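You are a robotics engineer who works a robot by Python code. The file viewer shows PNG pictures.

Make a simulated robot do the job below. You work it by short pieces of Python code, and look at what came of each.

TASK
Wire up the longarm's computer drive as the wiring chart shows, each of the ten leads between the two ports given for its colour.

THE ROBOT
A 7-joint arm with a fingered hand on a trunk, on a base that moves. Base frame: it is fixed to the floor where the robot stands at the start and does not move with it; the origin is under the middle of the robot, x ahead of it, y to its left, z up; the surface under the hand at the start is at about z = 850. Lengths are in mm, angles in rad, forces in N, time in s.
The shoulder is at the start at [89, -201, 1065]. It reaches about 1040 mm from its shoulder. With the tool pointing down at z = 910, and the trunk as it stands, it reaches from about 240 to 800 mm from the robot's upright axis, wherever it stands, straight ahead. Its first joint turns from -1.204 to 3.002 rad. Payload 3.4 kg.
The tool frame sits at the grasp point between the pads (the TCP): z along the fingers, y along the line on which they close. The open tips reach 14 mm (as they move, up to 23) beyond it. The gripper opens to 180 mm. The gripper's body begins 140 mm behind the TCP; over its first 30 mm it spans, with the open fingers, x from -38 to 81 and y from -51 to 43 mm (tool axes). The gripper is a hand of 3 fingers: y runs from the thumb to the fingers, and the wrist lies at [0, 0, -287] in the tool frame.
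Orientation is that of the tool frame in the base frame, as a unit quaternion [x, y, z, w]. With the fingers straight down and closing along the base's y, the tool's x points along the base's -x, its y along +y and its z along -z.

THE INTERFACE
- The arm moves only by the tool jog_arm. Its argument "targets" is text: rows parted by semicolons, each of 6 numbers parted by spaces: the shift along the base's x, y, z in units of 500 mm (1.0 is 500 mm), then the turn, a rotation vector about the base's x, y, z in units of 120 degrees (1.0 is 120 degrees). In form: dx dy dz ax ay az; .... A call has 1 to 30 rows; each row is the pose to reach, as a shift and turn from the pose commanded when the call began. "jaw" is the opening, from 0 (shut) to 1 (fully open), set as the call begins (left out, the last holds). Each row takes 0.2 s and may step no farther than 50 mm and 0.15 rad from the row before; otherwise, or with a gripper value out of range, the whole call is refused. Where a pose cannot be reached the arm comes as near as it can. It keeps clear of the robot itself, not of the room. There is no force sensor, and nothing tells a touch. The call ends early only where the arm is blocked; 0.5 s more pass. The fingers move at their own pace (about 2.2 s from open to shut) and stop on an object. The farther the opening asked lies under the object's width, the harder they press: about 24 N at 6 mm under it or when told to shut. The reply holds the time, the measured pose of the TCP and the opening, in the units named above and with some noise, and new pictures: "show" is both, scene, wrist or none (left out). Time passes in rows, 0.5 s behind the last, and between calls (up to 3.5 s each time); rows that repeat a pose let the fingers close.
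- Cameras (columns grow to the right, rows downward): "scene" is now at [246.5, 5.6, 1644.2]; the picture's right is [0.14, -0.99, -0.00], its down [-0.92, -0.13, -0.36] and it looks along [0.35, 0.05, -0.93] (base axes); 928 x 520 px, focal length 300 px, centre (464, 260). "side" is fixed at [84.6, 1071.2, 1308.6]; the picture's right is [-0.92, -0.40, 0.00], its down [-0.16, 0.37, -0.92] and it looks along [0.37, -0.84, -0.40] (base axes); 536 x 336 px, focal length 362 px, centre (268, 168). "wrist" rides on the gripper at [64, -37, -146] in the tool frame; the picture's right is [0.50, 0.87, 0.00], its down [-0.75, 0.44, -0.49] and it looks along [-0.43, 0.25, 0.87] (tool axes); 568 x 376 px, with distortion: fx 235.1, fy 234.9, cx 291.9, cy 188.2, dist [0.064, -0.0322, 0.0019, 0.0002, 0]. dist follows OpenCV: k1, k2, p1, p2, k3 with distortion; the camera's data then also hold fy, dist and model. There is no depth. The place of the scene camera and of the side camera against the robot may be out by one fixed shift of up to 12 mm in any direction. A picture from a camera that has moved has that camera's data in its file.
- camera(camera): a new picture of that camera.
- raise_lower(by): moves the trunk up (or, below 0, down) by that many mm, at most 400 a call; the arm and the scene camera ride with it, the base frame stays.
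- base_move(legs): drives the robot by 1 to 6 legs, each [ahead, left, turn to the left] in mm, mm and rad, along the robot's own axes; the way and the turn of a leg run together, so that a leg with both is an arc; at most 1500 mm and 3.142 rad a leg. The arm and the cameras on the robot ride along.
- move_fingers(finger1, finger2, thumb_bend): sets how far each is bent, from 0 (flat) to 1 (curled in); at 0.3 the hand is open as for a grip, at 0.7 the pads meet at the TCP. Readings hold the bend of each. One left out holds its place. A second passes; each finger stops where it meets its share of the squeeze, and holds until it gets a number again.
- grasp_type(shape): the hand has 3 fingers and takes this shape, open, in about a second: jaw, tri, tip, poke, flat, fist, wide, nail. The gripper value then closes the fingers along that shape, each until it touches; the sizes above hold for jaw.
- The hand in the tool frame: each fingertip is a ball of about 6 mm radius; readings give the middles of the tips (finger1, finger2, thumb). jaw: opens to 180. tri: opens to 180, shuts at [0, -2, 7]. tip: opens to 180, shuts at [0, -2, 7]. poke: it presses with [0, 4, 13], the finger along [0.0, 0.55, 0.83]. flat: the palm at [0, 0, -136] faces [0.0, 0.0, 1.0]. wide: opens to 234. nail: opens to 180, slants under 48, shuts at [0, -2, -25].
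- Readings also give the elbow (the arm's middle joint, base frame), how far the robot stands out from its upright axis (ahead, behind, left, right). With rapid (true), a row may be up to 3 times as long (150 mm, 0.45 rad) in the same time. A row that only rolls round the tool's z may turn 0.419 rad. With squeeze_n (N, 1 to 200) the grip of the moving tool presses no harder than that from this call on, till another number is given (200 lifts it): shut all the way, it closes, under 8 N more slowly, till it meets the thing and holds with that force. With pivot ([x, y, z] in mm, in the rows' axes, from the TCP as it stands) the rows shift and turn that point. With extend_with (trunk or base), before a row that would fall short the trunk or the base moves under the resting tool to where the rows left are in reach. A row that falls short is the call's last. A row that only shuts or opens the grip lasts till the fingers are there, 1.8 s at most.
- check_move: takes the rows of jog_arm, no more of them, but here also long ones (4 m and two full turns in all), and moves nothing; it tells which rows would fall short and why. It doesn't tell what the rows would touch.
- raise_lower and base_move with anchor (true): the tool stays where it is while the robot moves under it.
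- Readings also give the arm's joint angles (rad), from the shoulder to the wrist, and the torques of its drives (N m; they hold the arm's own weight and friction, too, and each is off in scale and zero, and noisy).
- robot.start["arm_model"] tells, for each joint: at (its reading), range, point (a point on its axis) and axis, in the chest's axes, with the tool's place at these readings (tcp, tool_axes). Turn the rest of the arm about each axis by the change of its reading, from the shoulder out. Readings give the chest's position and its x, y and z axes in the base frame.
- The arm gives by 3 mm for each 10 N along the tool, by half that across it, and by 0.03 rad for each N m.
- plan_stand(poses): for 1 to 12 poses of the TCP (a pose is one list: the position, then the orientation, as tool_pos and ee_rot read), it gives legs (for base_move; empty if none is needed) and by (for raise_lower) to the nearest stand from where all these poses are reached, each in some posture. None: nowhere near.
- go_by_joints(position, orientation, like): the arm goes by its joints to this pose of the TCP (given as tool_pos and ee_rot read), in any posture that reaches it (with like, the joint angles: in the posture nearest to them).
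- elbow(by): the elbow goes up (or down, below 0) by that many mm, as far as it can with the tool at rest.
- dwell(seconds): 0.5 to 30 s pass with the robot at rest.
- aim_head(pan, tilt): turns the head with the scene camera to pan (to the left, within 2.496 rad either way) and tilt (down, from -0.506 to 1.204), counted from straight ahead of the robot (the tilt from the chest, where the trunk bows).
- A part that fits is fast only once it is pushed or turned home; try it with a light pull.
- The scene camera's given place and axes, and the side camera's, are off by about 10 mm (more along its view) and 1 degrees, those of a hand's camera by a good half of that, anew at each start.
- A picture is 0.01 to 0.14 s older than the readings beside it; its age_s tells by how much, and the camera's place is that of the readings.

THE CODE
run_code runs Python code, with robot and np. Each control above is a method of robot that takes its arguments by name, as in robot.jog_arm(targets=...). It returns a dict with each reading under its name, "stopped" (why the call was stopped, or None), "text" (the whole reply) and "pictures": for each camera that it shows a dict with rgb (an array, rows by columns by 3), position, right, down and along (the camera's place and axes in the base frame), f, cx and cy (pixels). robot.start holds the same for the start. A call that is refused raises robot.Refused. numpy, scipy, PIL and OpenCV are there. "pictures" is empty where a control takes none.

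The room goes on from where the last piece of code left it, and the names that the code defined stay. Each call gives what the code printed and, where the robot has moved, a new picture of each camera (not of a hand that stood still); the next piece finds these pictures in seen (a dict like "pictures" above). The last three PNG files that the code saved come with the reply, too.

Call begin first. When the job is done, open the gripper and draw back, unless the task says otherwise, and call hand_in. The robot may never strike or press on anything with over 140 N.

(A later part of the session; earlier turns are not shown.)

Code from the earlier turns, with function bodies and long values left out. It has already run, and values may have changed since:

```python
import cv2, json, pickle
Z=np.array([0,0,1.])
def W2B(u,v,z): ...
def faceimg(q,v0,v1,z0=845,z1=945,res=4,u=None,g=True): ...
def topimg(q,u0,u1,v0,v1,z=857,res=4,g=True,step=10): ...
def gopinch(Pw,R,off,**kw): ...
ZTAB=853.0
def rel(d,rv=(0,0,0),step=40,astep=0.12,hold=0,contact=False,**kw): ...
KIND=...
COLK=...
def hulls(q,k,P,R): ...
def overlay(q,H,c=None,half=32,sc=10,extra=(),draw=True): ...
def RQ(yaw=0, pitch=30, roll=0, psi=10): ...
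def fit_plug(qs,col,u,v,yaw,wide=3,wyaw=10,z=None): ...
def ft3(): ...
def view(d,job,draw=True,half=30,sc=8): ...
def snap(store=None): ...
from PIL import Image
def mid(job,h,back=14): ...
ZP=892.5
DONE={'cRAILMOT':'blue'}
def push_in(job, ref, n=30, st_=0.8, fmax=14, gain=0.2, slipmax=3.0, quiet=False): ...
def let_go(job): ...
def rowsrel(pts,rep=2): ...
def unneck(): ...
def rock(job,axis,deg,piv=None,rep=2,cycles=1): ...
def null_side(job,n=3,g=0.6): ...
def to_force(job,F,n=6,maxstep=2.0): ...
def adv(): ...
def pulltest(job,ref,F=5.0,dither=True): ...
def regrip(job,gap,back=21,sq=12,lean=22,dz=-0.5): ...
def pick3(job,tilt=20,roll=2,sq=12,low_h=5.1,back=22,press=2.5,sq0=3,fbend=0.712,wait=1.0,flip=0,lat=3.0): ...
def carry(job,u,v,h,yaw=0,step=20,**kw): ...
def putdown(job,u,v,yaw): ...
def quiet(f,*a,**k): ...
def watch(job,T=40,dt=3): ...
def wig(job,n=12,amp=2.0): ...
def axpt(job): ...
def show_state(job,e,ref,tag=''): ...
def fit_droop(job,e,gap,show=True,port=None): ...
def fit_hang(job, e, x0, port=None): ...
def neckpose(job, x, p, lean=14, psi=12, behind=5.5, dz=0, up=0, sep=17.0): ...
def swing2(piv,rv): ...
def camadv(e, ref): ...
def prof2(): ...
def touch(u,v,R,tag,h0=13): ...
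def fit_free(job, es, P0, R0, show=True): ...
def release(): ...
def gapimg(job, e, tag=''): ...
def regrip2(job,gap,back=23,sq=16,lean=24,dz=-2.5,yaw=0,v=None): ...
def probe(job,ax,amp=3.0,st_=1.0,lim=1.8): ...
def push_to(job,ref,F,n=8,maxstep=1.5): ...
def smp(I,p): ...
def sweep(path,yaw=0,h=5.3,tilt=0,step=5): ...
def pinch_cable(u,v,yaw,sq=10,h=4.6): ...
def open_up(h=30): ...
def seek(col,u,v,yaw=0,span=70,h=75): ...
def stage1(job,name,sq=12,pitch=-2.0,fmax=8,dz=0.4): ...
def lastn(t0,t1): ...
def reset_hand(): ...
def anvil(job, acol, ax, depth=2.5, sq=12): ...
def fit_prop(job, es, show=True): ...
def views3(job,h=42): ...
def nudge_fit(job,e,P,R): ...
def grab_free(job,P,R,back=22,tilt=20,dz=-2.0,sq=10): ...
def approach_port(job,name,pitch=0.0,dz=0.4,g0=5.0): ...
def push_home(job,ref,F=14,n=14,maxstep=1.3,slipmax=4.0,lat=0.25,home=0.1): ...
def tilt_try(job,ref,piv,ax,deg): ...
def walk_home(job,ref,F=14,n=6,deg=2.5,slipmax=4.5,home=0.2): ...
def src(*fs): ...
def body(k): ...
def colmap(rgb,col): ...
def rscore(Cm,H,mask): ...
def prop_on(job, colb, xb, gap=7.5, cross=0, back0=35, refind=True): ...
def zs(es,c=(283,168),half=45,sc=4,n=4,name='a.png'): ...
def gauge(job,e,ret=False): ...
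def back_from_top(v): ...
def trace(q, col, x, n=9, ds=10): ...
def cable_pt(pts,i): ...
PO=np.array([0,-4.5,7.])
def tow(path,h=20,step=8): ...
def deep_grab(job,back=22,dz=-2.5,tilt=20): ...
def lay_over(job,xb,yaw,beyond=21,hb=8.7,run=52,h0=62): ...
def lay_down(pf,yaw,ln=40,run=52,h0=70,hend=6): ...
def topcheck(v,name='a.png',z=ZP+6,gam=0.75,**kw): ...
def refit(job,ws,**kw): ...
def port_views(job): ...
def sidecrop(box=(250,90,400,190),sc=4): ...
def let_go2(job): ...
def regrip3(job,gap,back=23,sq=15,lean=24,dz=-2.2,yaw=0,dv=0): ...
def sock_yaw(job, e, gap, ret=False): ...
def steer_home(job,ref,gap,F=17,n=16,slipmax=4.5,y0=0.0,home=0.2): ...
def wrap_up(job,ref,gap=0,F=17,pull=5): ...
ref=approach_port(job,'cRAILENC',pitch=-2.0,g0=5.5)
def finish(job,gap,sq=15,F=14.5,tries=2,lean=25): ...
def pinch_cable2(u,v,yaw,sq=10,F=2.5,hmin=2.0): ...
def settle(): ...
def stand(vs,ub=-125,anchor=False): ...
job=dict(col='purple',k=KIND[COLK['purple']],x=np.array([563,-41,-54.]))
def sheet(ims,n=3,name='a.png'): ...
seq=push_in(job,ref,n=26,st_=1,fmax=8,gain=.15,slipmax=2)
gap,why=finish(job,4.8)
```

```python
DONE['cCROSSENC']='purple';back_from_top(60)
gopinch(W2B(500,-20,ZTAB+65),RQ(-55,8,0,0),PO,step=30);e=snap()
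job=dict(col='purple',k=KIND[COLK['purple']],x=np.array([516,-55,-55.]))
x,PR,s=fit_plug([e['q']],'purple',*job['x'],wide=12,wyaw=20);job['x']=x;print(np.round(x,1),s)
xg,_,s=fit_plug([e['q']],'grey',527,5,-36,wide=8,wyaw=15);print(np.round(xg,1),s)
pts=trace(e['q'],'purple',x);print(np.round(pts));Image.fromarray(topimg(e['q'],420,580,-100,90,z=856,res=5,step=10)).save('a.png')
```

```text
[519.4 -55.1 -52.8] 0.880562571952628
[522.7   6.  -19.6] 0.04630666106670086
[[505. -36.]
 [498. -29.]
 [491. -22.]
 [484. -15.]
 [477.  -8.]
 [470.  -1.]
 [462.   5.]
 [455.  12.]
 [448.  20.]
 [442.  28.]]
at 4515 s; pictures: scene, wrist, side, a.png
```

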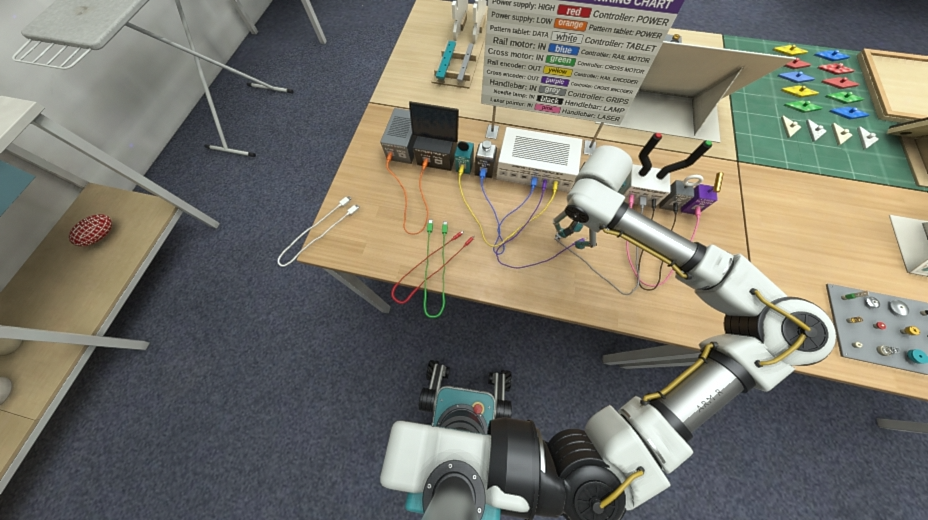

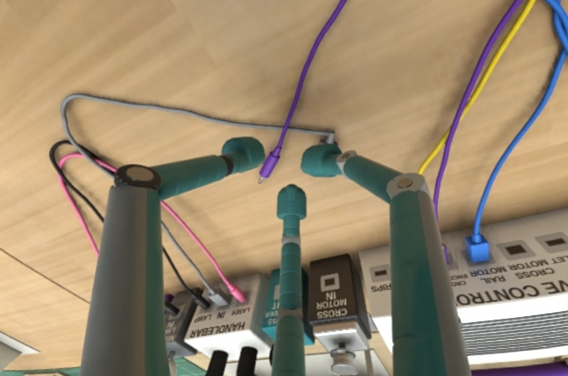

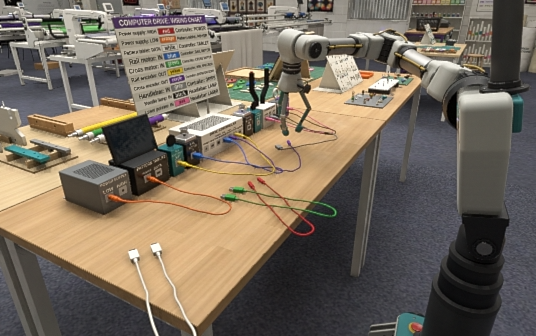

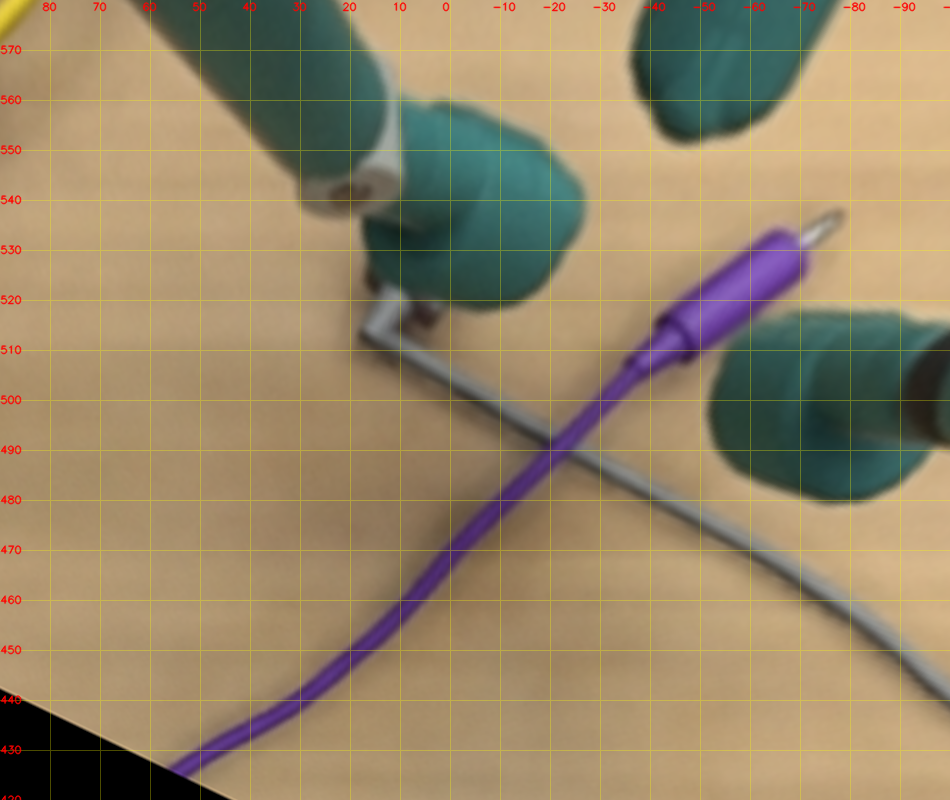

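```python
es=pinch_cable(473.5,-4.5,-46,sq=10,h=4.6);e=tow([(474,-4,-46)],h=35,step=5);print(ft3());zs(es+[e],half=60,sc=3)
```

```text
[[4.3, 2.6, 8.5], [-1.5, 2.3, 7.6], [-0.6, -9.2, 7.3]]
[[4.3, 2.6, 8.5], [-1.5, 2.3, 7.6], [-0.6, -9.2, 7.3]]
[[4.3, 2.6, 8.5], [-1.5, 2.3, 7.6], [-0.6, -9.2, 7.3]]
at 4526 s; pictures: scene, wrist, side, a.png
```

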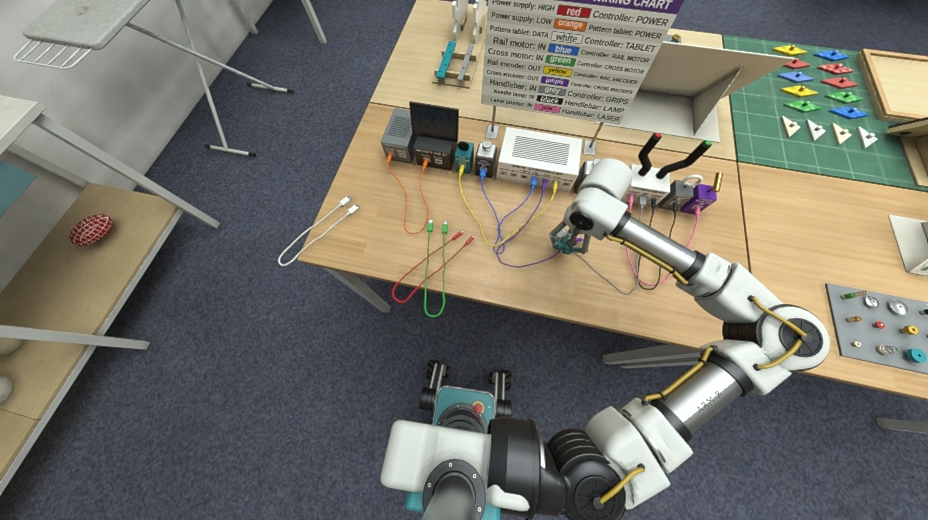

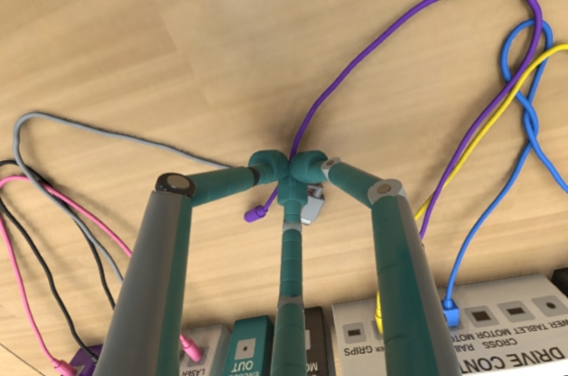

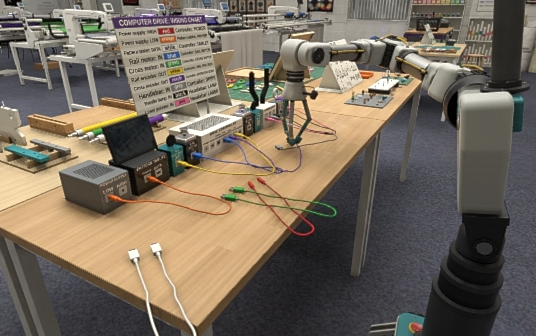

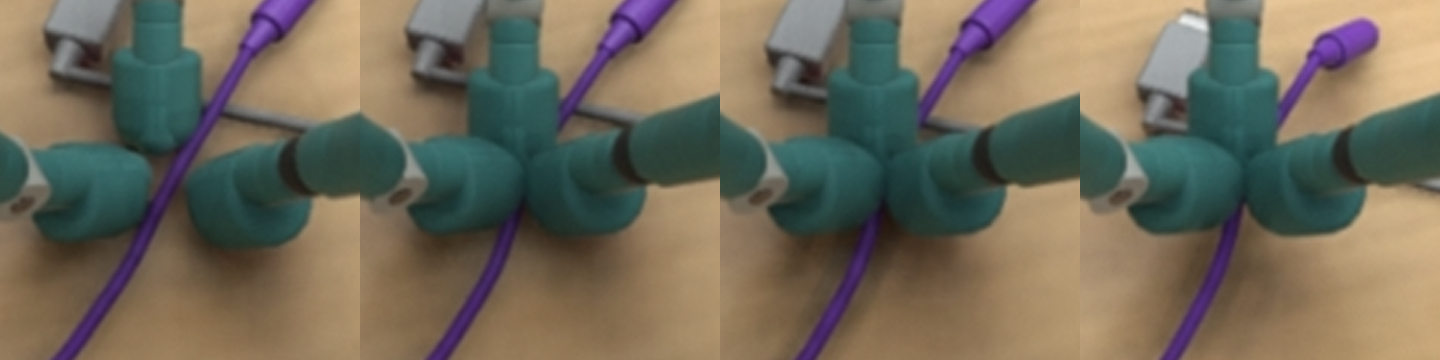

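```python
e=tow([(480,-6,-48)],h=72,step=8)
s=lay_over(job,np.array([527,4.]),-56,h0=72,beyond=19,run=46);print(s)
```

```text
lies at [560.8 -30.9 -71.6] 0.65
0.6546364629871682
at 4545 s; pictures: scene, wrist, side, b.png
```

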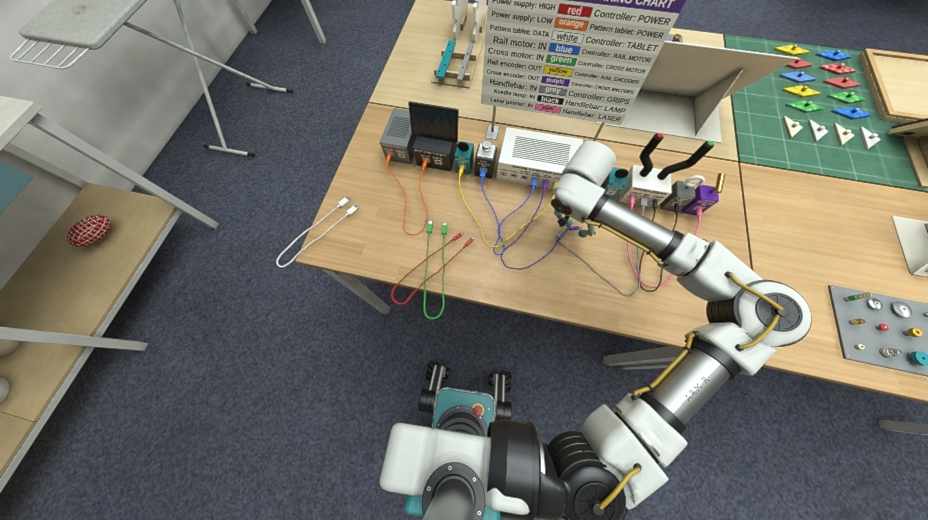

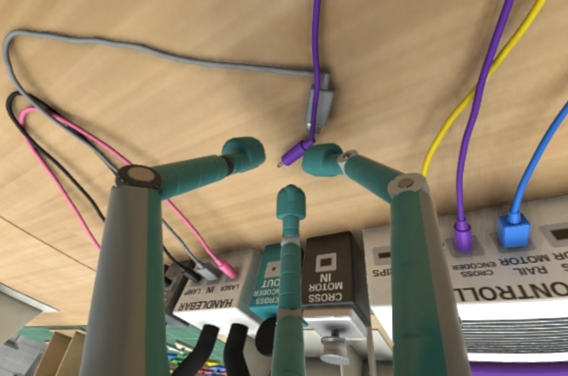

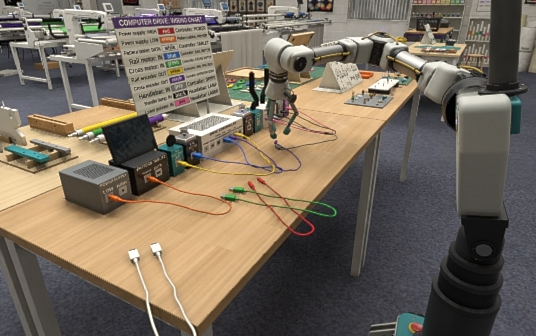

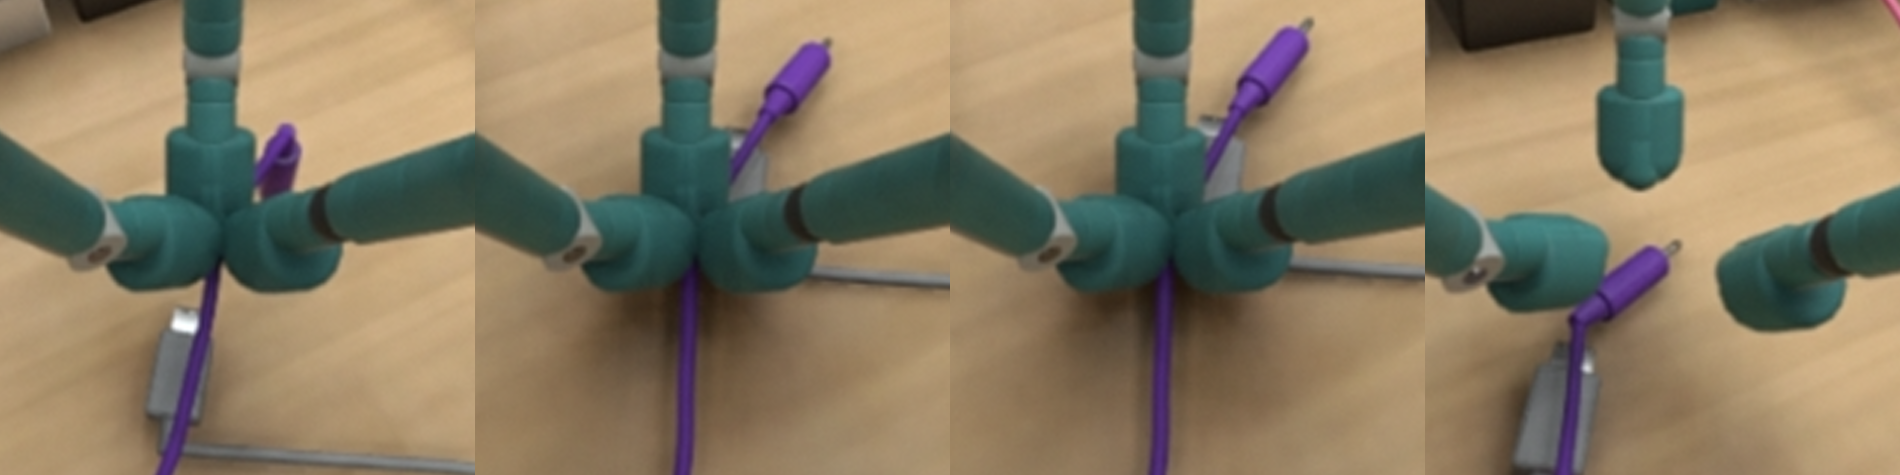

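```python
rel(Z*30);stand(-90);deep_grab(job,back=21.5,dz=-2.4)
```

```text
base at [-111.6, 125.7, 0.002] tool [553. -69. 939.]
front [566.2 -45.4 858.8] pitch -12.8 yaw -67.1 score 6.94; axis at the grip 10.6 over the table
nudge [ 0.8 -0. ]
nudge [0.  0.5]
3 N [[4.8, 1.5, 8.8], [-4.5, 2.3, 7.1], [-0.5, -18.8, 6.9]]
10 N [[4.4, 2.3, 6.7], [-4.1, 1.4, 6.6], [0.4, -16.6, 7.1]] [ 0.5 -0.1 -0.7]
hand fit: shift [0.73 0.23 0.1 ] yaw,pitch,roll [-0.62 -0.57 -0.  ] score 6.70 0.65
in hand [-20.47  -7.1   12.21] [-0.94 -0.01  0.35] tips on plug [[-25.3, 9.1, -3.6], [-17.4, 8.3, -0.5], [-21.2, -9.7, -2.6]]
at 4582 s; pictures: scene, wrist, side, a.png
```

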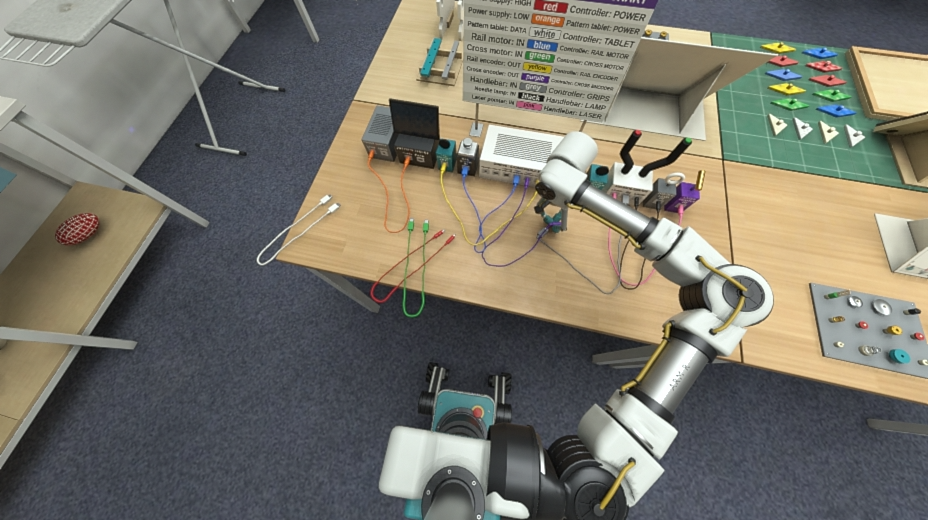

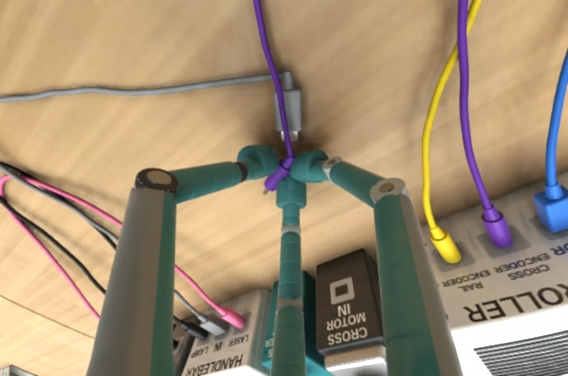

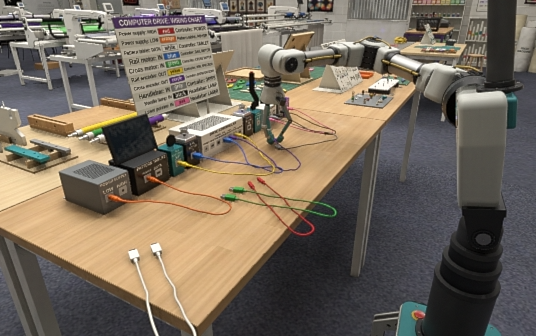

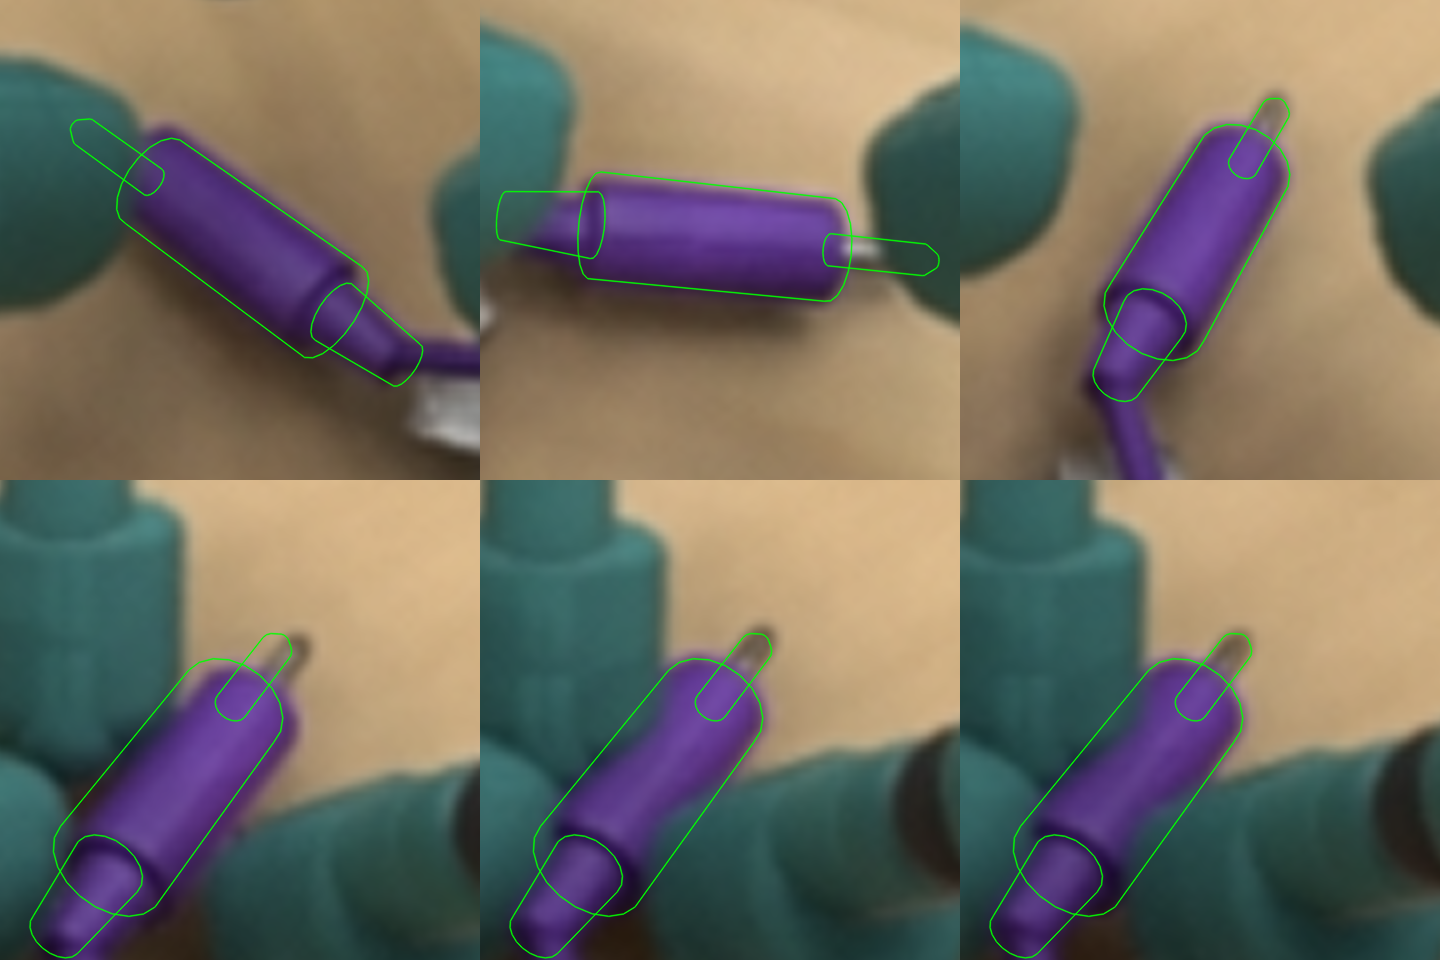

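```python
e=carry(job,580,-60,65,yaw=-55,step=10,pitch=-5)
e=carry(job,605,-110,70,yaw=-30,step=10,pitch=-2)
e=carry(job,632,-122,50,yaw=0,step=10,pitch=-2)
ref=approach_port(job,'cencOUT',pitch=-2,g0=5.5);print(ft3());sheet([view(ref,job),faceimg(ref['q'],-180,-60,860,935,res=6)],2)
```

```text
at [580. -60. 918.] held 0.65 [0.05 0.26 0.98]
at [ 605. -110.  923.] held 0.64 [-0.07  0.36  0.96]
at [ 632. -122.  903.] held 0.65 [-0.1   0.18  0.95]
at [ 646. -121.  893.] held 0.66 [-0.13  0.1   0.95]
18 hole [-120.34  892.43    0.98]
11 hole [-120.53  892.8     0.98]
hand fit: shift [-0.18 -0.02  0.04] yaw,pitch,roll [-0.09 -0.23 -0.  ] score 6.62 0.65
in hand [-20.52  -7.3   12.33] [-0.93 -0.01  0.36] tips on plug [[-25.4, 9.3, -3.6], [-17.5, 8.5, -0.5], [-21.3, -9.6, -2.5]]
[[4.4, 2.3, 6.7], [-4.1, 1.4, 6.6], [0.4, -16.6, 7.1]]
at 4593 s; pictures: scene, wrist, side, a.png
```

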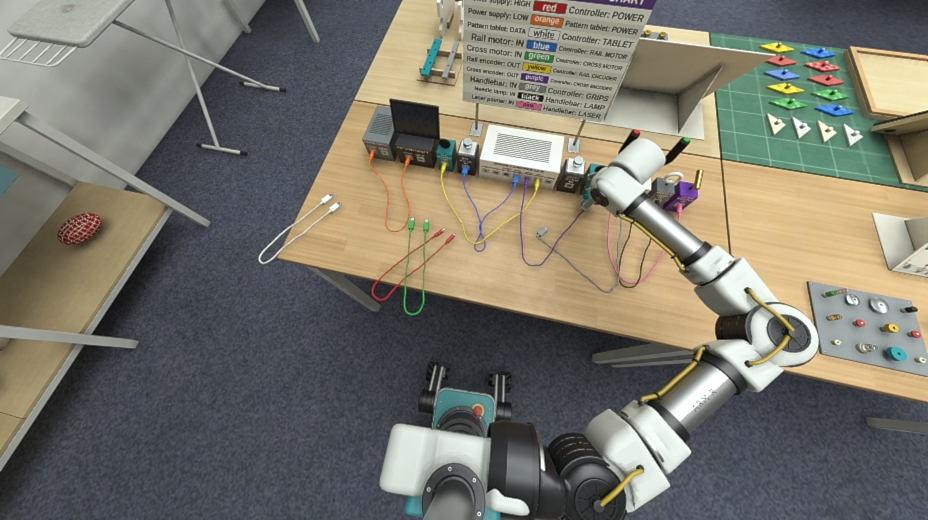

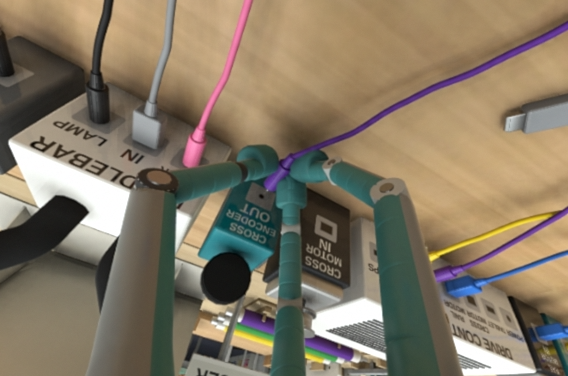

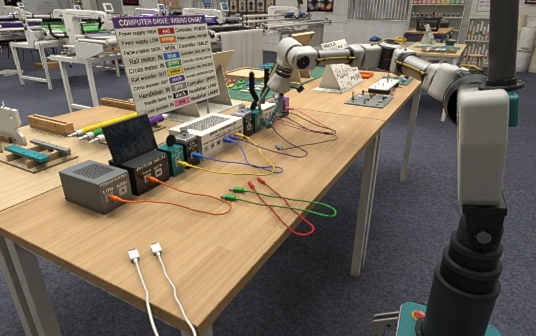

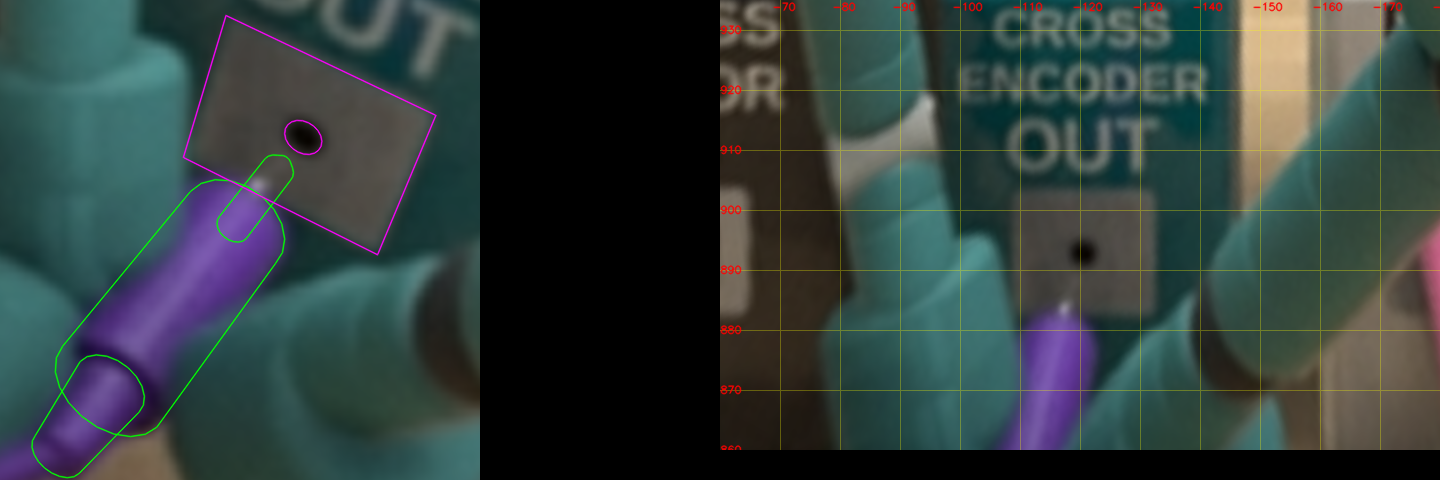

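```python
seq=push_in(job,ref,n=26,st_=1,fmax=8,gain=.15,slipmax=2);print(gauge(job,seq[-1]));sheet([view(x,job) for x in (ref,seq[len(seq)//2],seq[-1])],3)
```

```text
cmd -4.6 depth -4.6 slip 0.0 (1.00) F [-0.2 -0.1  0.3] v,z [0.  0.3]
cmd -3.6 depth -3.6 slip 0.0 (1.00) F [ 0.1  0.  -0.2] v,z [0.  0.3]
cmd -2.6 depth -2.5 slip 0.0 (1.00) F [ 0.3 -0.  -0.5] v,z [0.  0.3]
cmd -1.6 depth -1.6 slip 0.0 (1.00) F [-0.1 -0.1  0.1] v,z [0.  0.3]
cmd -0.6 depth -0.6 slip 0.1 (1.00) F [ 0.2 -0.  -0.4] v,z [0.  0.3]
cmd 0.4 depth 0.2 slip 0.1 (1.00) F [-0.2 -0.3  0.2] v,z [0.  0.3]
cmd 1.4 depth 1.0 slip 0.2 (0.99) F [-0.6 -0.5 -0.3] v,z [0.  0.3]
cmd 2.4 depth 1.9 slip 0.2 (0.99) F [-0.8 -0.4 -0.1] v,z [0.  0.3]
cmd 3.4 depth 2.1 slip 0.4 (0.99) F [-2.6 -0.5  0. ] v,z [0.  0.3]
cmd 4.4 depth 2.8 slip 0.5 (0.99) F [-3.2 -0.5  0.5] v,z [0.  0.3]
cmd 5.4 depth 3.0 slip 0.8 (0.99) F [-4.7 -0.5  0.1] v,z [0.  0.3]
cmd 6.4 depth 4.0 slip 0.8 (0.98) F [-4.6 -0.7 -0.4] v,z [0.  0.3]
cmd 7.4 depth 5.4 slip 0.8 (0.98) F [-3.7 -0.5  0.2] v,z [0.  0.3]
cmd 8.4 depth 6.0 slip 0.9 (0.97) F [-4.4 -0.6 -0.2] v,z [0.  0.3]
cmd 9.4 depth 6.5 slip 1.1 (0.98) F [-5.2 -0.3 -0.1] v,z [0.  0.3]
cmd 10.4 depth 6.6 slip 1.4 (0.97) F [-7.3 -0.6  0.1] v,z [0.  0.3]
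cmd 11.4 depth 6.9 slip 1.7 (0.97) F [-8.5 -0.4  0.5] v,z [0.  0.3]
end: force peak 8.5 depth 6.9
4.8
at 4607 s; pictures: scene, wrist, side, a.png
```

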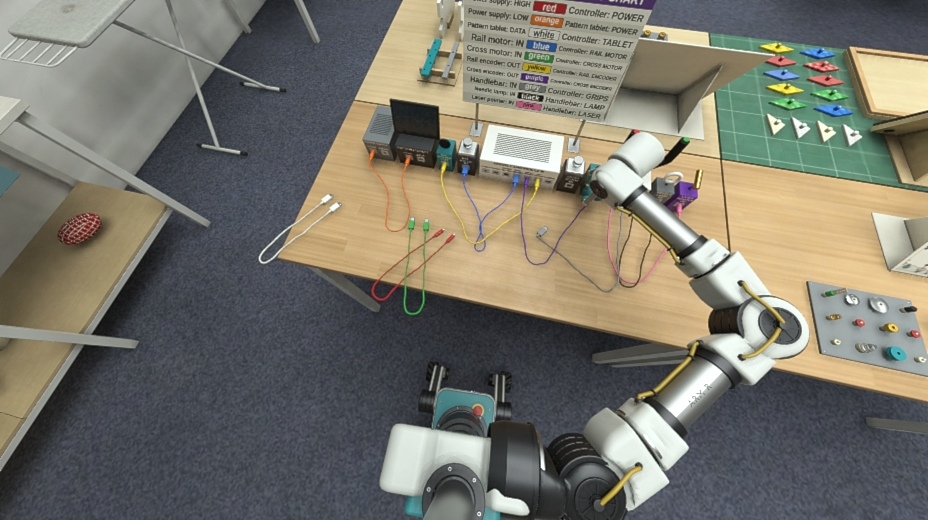

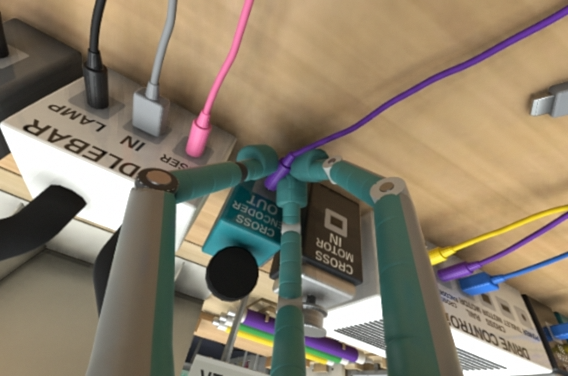

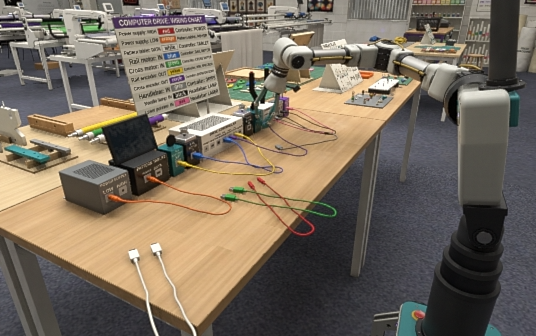

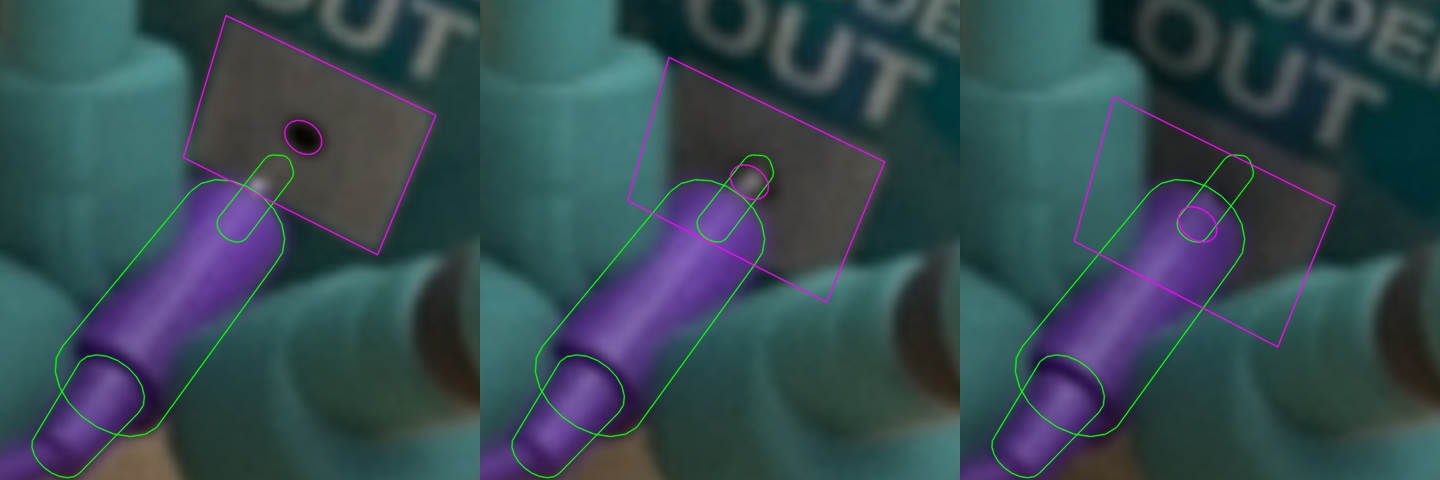

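```python
gap,why=finish(job,4.9);print(gap,why)
```

```text
regrip [ 667.6 -119.9   -0.1] [[4.0, 2.0, 7.4], [-4.9, 1.3, 7.1], [-0.4, -16.6, 5.9]] [0.3 0.7 0.3]
push F [-14.   -0.3   1.3] slip 2.3 depth 9.3 gauge 4.2 force | rock F [-11.1  -0.9   1.3] slip 2.5 depth 10.2 gauge 3.1 [-0.4, -16.6, 5.9]
push F [-14.2  -1.    1.4] slip 3.0 depth 13.1 gauge -0.6 force | rock F [-13.4  -0.9   2.6] slip 3.1 depth 13.3 gauge -0.2 [-0.4, -16.6, 5.9]
push F [-14.6  -1.    1.5] slip 3.4 depth 13.1 gauge -1.0 force | rock F [-12.2  -0.8   1.6] slip 3.3 depth 14.0 gauge -1.0 [-0.4, -16.6, 5.9]
end: home
[ 1.73 -1.57  1.24]
pull (N, moved mm): [(4.1, -0.1), (5.5, 0.1)]
gap after the pull -0.8
-1.0 home
at 4646 s; pictures: scene, wrist, side, b.png
```

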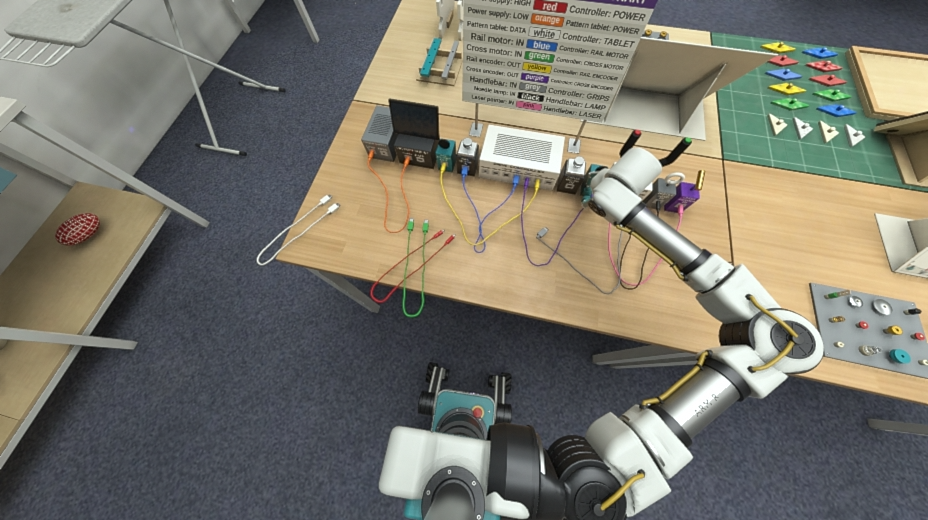

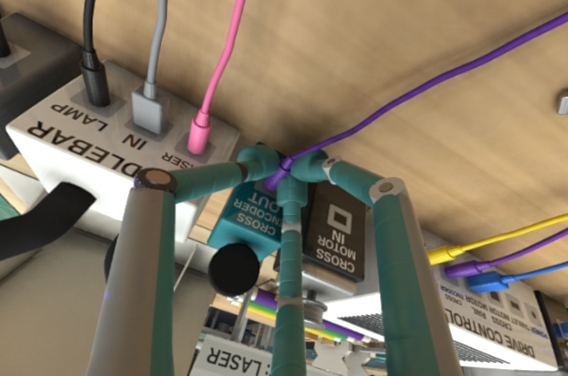

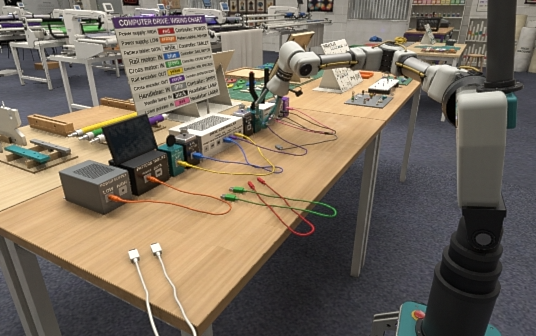

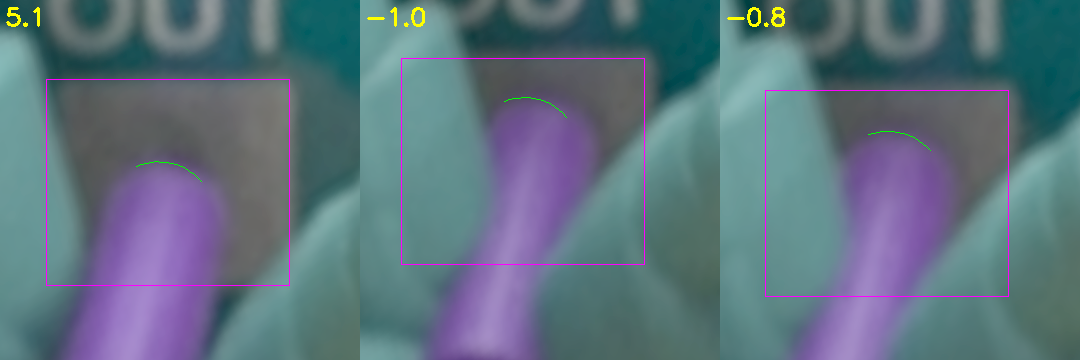

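```python
release();DONE['cencOUT']='purple';im=topcheck(-121,z=ZP+1,w=50,res=10);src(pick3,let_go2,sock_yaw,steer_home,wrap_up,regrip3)
```

```text
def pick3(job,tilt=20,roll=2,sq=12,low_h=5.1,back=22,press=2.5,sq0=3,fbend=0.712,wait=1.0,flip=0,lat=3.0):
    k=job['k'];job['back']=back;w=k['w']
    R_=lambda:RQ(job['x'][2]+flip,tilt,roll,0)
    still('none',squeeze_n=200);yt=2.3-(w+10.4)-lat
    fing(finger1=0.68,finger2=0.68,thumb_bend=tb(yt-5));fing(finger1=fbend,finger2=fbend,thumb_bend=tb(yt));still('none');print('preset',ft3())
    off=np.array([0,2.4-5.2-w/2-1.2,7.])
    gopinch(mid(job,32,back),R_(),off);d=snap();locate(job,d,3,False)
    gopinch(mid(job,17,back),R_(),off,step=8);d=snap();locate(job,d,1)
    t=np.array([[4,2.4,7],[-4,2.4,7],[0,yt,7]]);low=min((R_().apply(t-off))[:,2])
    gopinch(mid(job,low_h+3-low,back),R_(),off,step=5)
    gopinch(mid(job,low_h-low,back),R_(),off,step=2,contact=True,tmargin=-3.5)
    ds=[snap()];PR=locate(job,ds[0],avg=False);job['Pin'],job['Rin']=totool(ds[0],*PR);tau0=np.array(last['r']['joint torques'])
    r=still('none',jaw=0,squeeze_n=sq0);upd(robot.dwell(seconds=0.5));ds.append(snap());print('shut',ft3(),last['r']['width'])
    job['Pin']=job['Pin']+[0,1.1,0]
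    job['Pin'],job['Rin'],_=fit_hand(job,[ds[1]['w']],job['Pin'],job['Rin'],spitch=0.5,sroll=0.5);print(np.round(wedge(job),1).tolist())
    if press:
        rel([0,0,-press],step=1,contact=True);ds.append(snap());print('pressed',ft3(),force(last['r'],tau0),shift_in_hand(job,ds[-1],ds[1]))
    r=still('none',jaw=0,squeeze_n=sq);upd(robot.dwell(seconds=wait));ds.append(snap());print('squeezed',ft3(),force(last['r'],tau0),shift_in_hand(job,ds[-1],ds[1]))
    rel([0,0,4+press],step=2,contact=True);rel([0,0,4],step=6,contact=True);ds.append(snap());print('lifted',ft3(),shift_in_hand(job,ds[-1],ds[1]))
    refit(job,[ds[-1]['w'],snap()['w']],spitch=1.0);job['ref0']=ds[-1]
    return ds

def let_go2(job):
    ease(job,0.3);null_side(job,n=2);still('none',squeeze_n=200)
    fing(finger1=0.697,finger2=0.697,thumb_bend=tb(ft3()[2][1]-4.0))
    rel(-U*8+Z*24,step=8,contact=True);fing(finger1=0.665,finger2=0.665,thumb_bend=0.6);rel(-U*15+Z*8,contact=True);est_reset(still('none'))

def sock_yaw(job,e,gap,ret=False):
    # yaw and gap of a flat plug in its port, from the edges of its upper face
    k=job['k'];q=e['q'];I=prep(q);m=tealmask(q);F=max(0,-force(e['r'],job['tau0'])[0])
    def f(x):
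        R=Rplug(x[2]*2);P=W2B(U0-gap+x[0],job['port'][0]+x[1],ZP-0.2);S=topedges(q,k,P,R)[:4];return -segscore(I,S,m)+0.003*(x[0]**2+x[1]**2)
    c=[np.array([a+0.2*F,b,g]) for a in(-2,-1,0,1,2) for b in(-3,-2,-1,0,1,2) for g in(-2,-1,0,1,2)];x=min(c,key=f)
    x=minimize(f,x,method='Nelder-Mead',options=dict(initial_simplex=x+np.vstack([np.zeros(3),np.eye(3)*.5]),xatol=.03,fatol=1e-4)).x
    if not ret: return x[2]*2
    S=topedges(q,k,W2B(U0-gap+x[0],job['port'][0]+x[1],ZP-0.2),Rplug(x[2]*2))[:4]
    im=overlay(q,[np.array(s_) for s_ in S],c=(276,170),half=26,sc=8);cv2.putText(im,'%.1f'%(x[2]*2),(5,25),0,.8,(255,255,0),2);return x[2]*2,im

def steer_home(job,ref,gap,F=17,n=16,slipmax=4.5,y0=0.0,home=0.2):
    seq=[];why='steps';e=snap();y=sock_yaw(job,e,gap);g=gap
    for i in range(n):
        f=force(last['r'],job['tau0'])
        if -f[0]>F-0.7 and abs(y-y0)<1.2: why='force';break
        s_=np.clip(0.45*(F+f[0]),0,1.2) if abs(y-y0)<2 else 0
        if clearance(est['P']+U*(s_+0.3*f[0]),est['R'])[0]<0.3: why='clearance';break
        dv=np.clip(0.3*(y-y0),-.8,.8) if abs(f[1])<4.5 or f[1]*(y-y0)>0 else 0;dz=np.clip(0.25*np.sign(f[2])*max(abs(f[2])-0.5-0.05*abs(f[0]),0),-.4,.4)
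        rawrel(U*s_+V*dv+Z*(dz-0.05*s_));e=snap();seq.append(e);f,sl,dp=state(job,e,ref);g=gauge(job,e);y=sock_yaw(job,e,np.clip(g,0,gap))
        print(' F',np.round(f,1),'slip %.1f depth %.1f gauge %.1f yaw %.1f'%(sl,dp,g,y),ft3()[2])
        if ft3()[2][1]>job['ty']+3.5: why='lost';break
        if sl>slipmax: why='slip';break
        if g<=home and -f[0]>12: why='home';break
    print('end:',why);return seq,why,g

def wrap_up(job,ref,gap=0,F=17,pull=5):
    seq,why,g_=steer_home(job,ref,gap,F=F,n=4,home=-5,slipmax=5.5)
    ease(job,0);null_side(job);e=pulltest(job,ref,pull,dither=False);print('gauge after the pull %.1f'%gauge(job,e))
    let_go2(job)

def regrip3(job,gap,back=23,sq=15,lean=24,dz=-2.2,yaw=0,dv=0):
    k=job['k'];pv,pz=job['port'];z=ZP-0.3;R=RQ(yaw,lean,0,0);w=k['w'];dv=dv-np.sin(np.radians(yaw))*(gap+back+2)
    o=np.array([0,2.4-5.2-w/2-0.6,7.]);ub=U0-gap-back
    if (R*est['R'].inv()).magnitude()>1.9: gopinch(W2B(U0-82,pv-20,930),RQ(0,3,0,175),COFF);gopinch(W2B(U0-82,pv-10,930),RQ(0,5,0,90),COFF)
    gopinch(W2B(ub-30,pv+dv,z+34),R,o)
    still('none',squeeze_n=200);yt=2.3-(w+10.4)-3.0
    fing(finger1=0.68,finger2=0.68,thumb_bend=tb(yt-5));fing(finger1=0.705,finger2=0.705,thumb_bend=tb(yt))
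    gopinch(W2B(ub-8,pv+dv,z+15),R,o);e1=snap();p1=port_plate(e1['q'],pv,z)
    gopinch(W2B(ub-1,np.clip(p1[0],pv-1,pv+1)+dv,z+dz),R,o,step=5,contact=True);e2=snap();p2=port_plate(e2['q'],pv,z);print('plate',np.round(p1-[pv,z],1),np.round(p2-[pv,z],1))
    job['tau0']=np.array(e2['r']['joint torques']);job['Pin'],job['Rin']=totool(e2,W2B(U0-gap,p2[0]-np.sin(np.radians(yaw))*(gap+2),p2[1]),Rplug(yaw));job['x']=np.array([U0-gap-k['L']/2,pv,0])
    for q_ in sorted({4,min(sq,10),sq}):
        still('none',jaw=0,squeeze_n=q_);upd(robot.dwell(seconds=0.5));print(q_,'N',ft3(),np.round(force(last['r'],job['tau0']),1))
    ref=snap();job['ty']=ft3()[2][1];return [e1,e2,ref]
at 4659 s; pictures: scene, wrist, side, a.png
```

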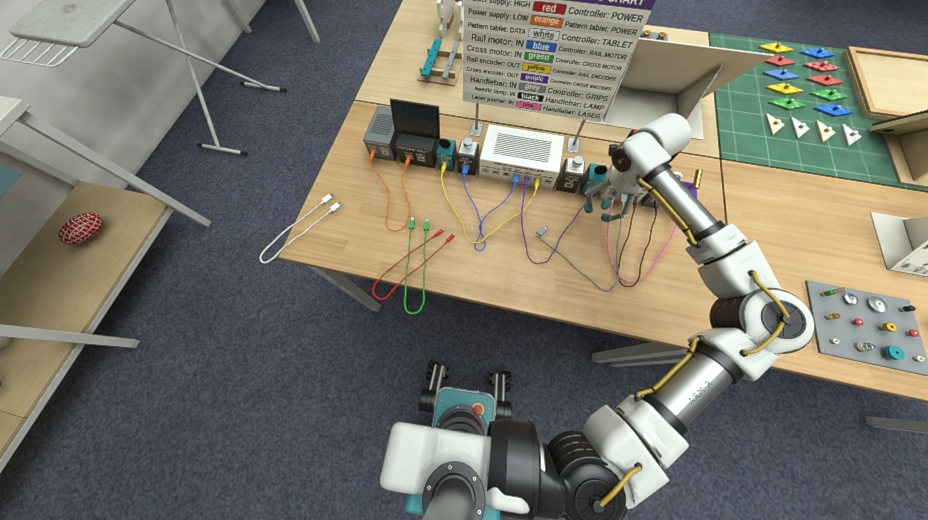

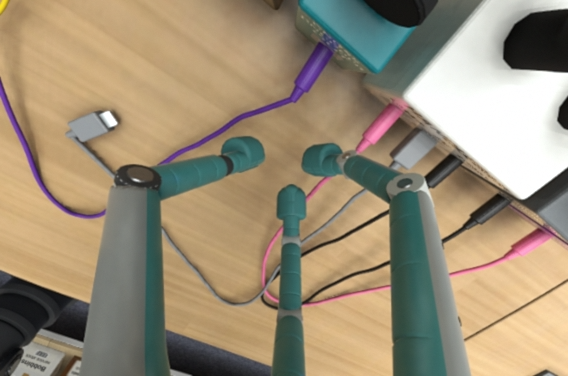

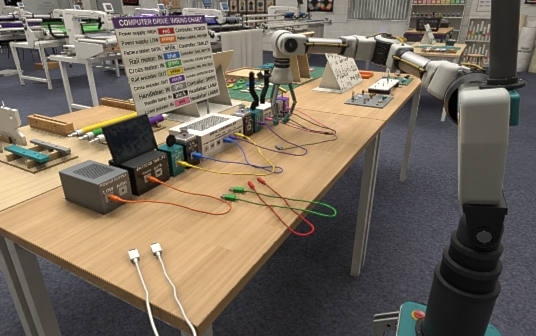

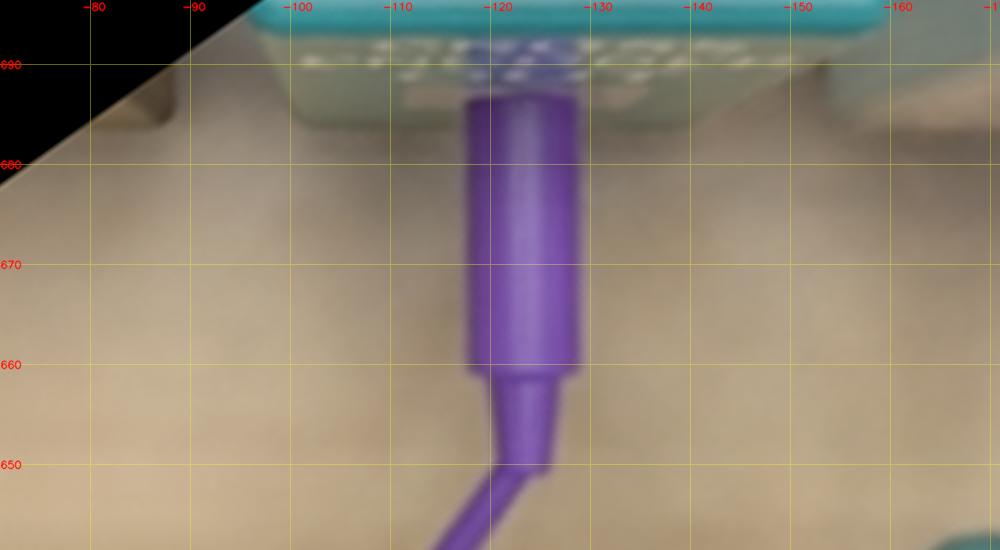

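```python
back_from_top(-100)
job=dict(col='grey',k=KIND[COLK['grey']],x=np.array([527,4,-33.]));print(job['k'])
gopinch(mid(job,50,14),RQ(-33,15,0,0),np.array([-3,-6,7.]),step=30);e=snap()
x,PR,s=fit_plug([e['q']],'grey',*job['x'],wide=8,wyaw=15);print(np.round(x,1),s);job['x']=x
sheet([overlay(e['q'],hulls(e['q'],job['k'],*PR),half=40,sc=6),topimg(e['q'],480,580,-50,50,z=861,res=5)],2)
```

```text
{'round': False, 'L': 26.7, 'w': 16.4, 'h': 8.7, 'Lt': 8.5, 'wt': 11.2, 'ht': 3.5, 'ch': 0.1}
[531.2   3.1 -36. ] 0.7394498344463037
at 4668 s; pictures: scene, wrist, side, a.png
```

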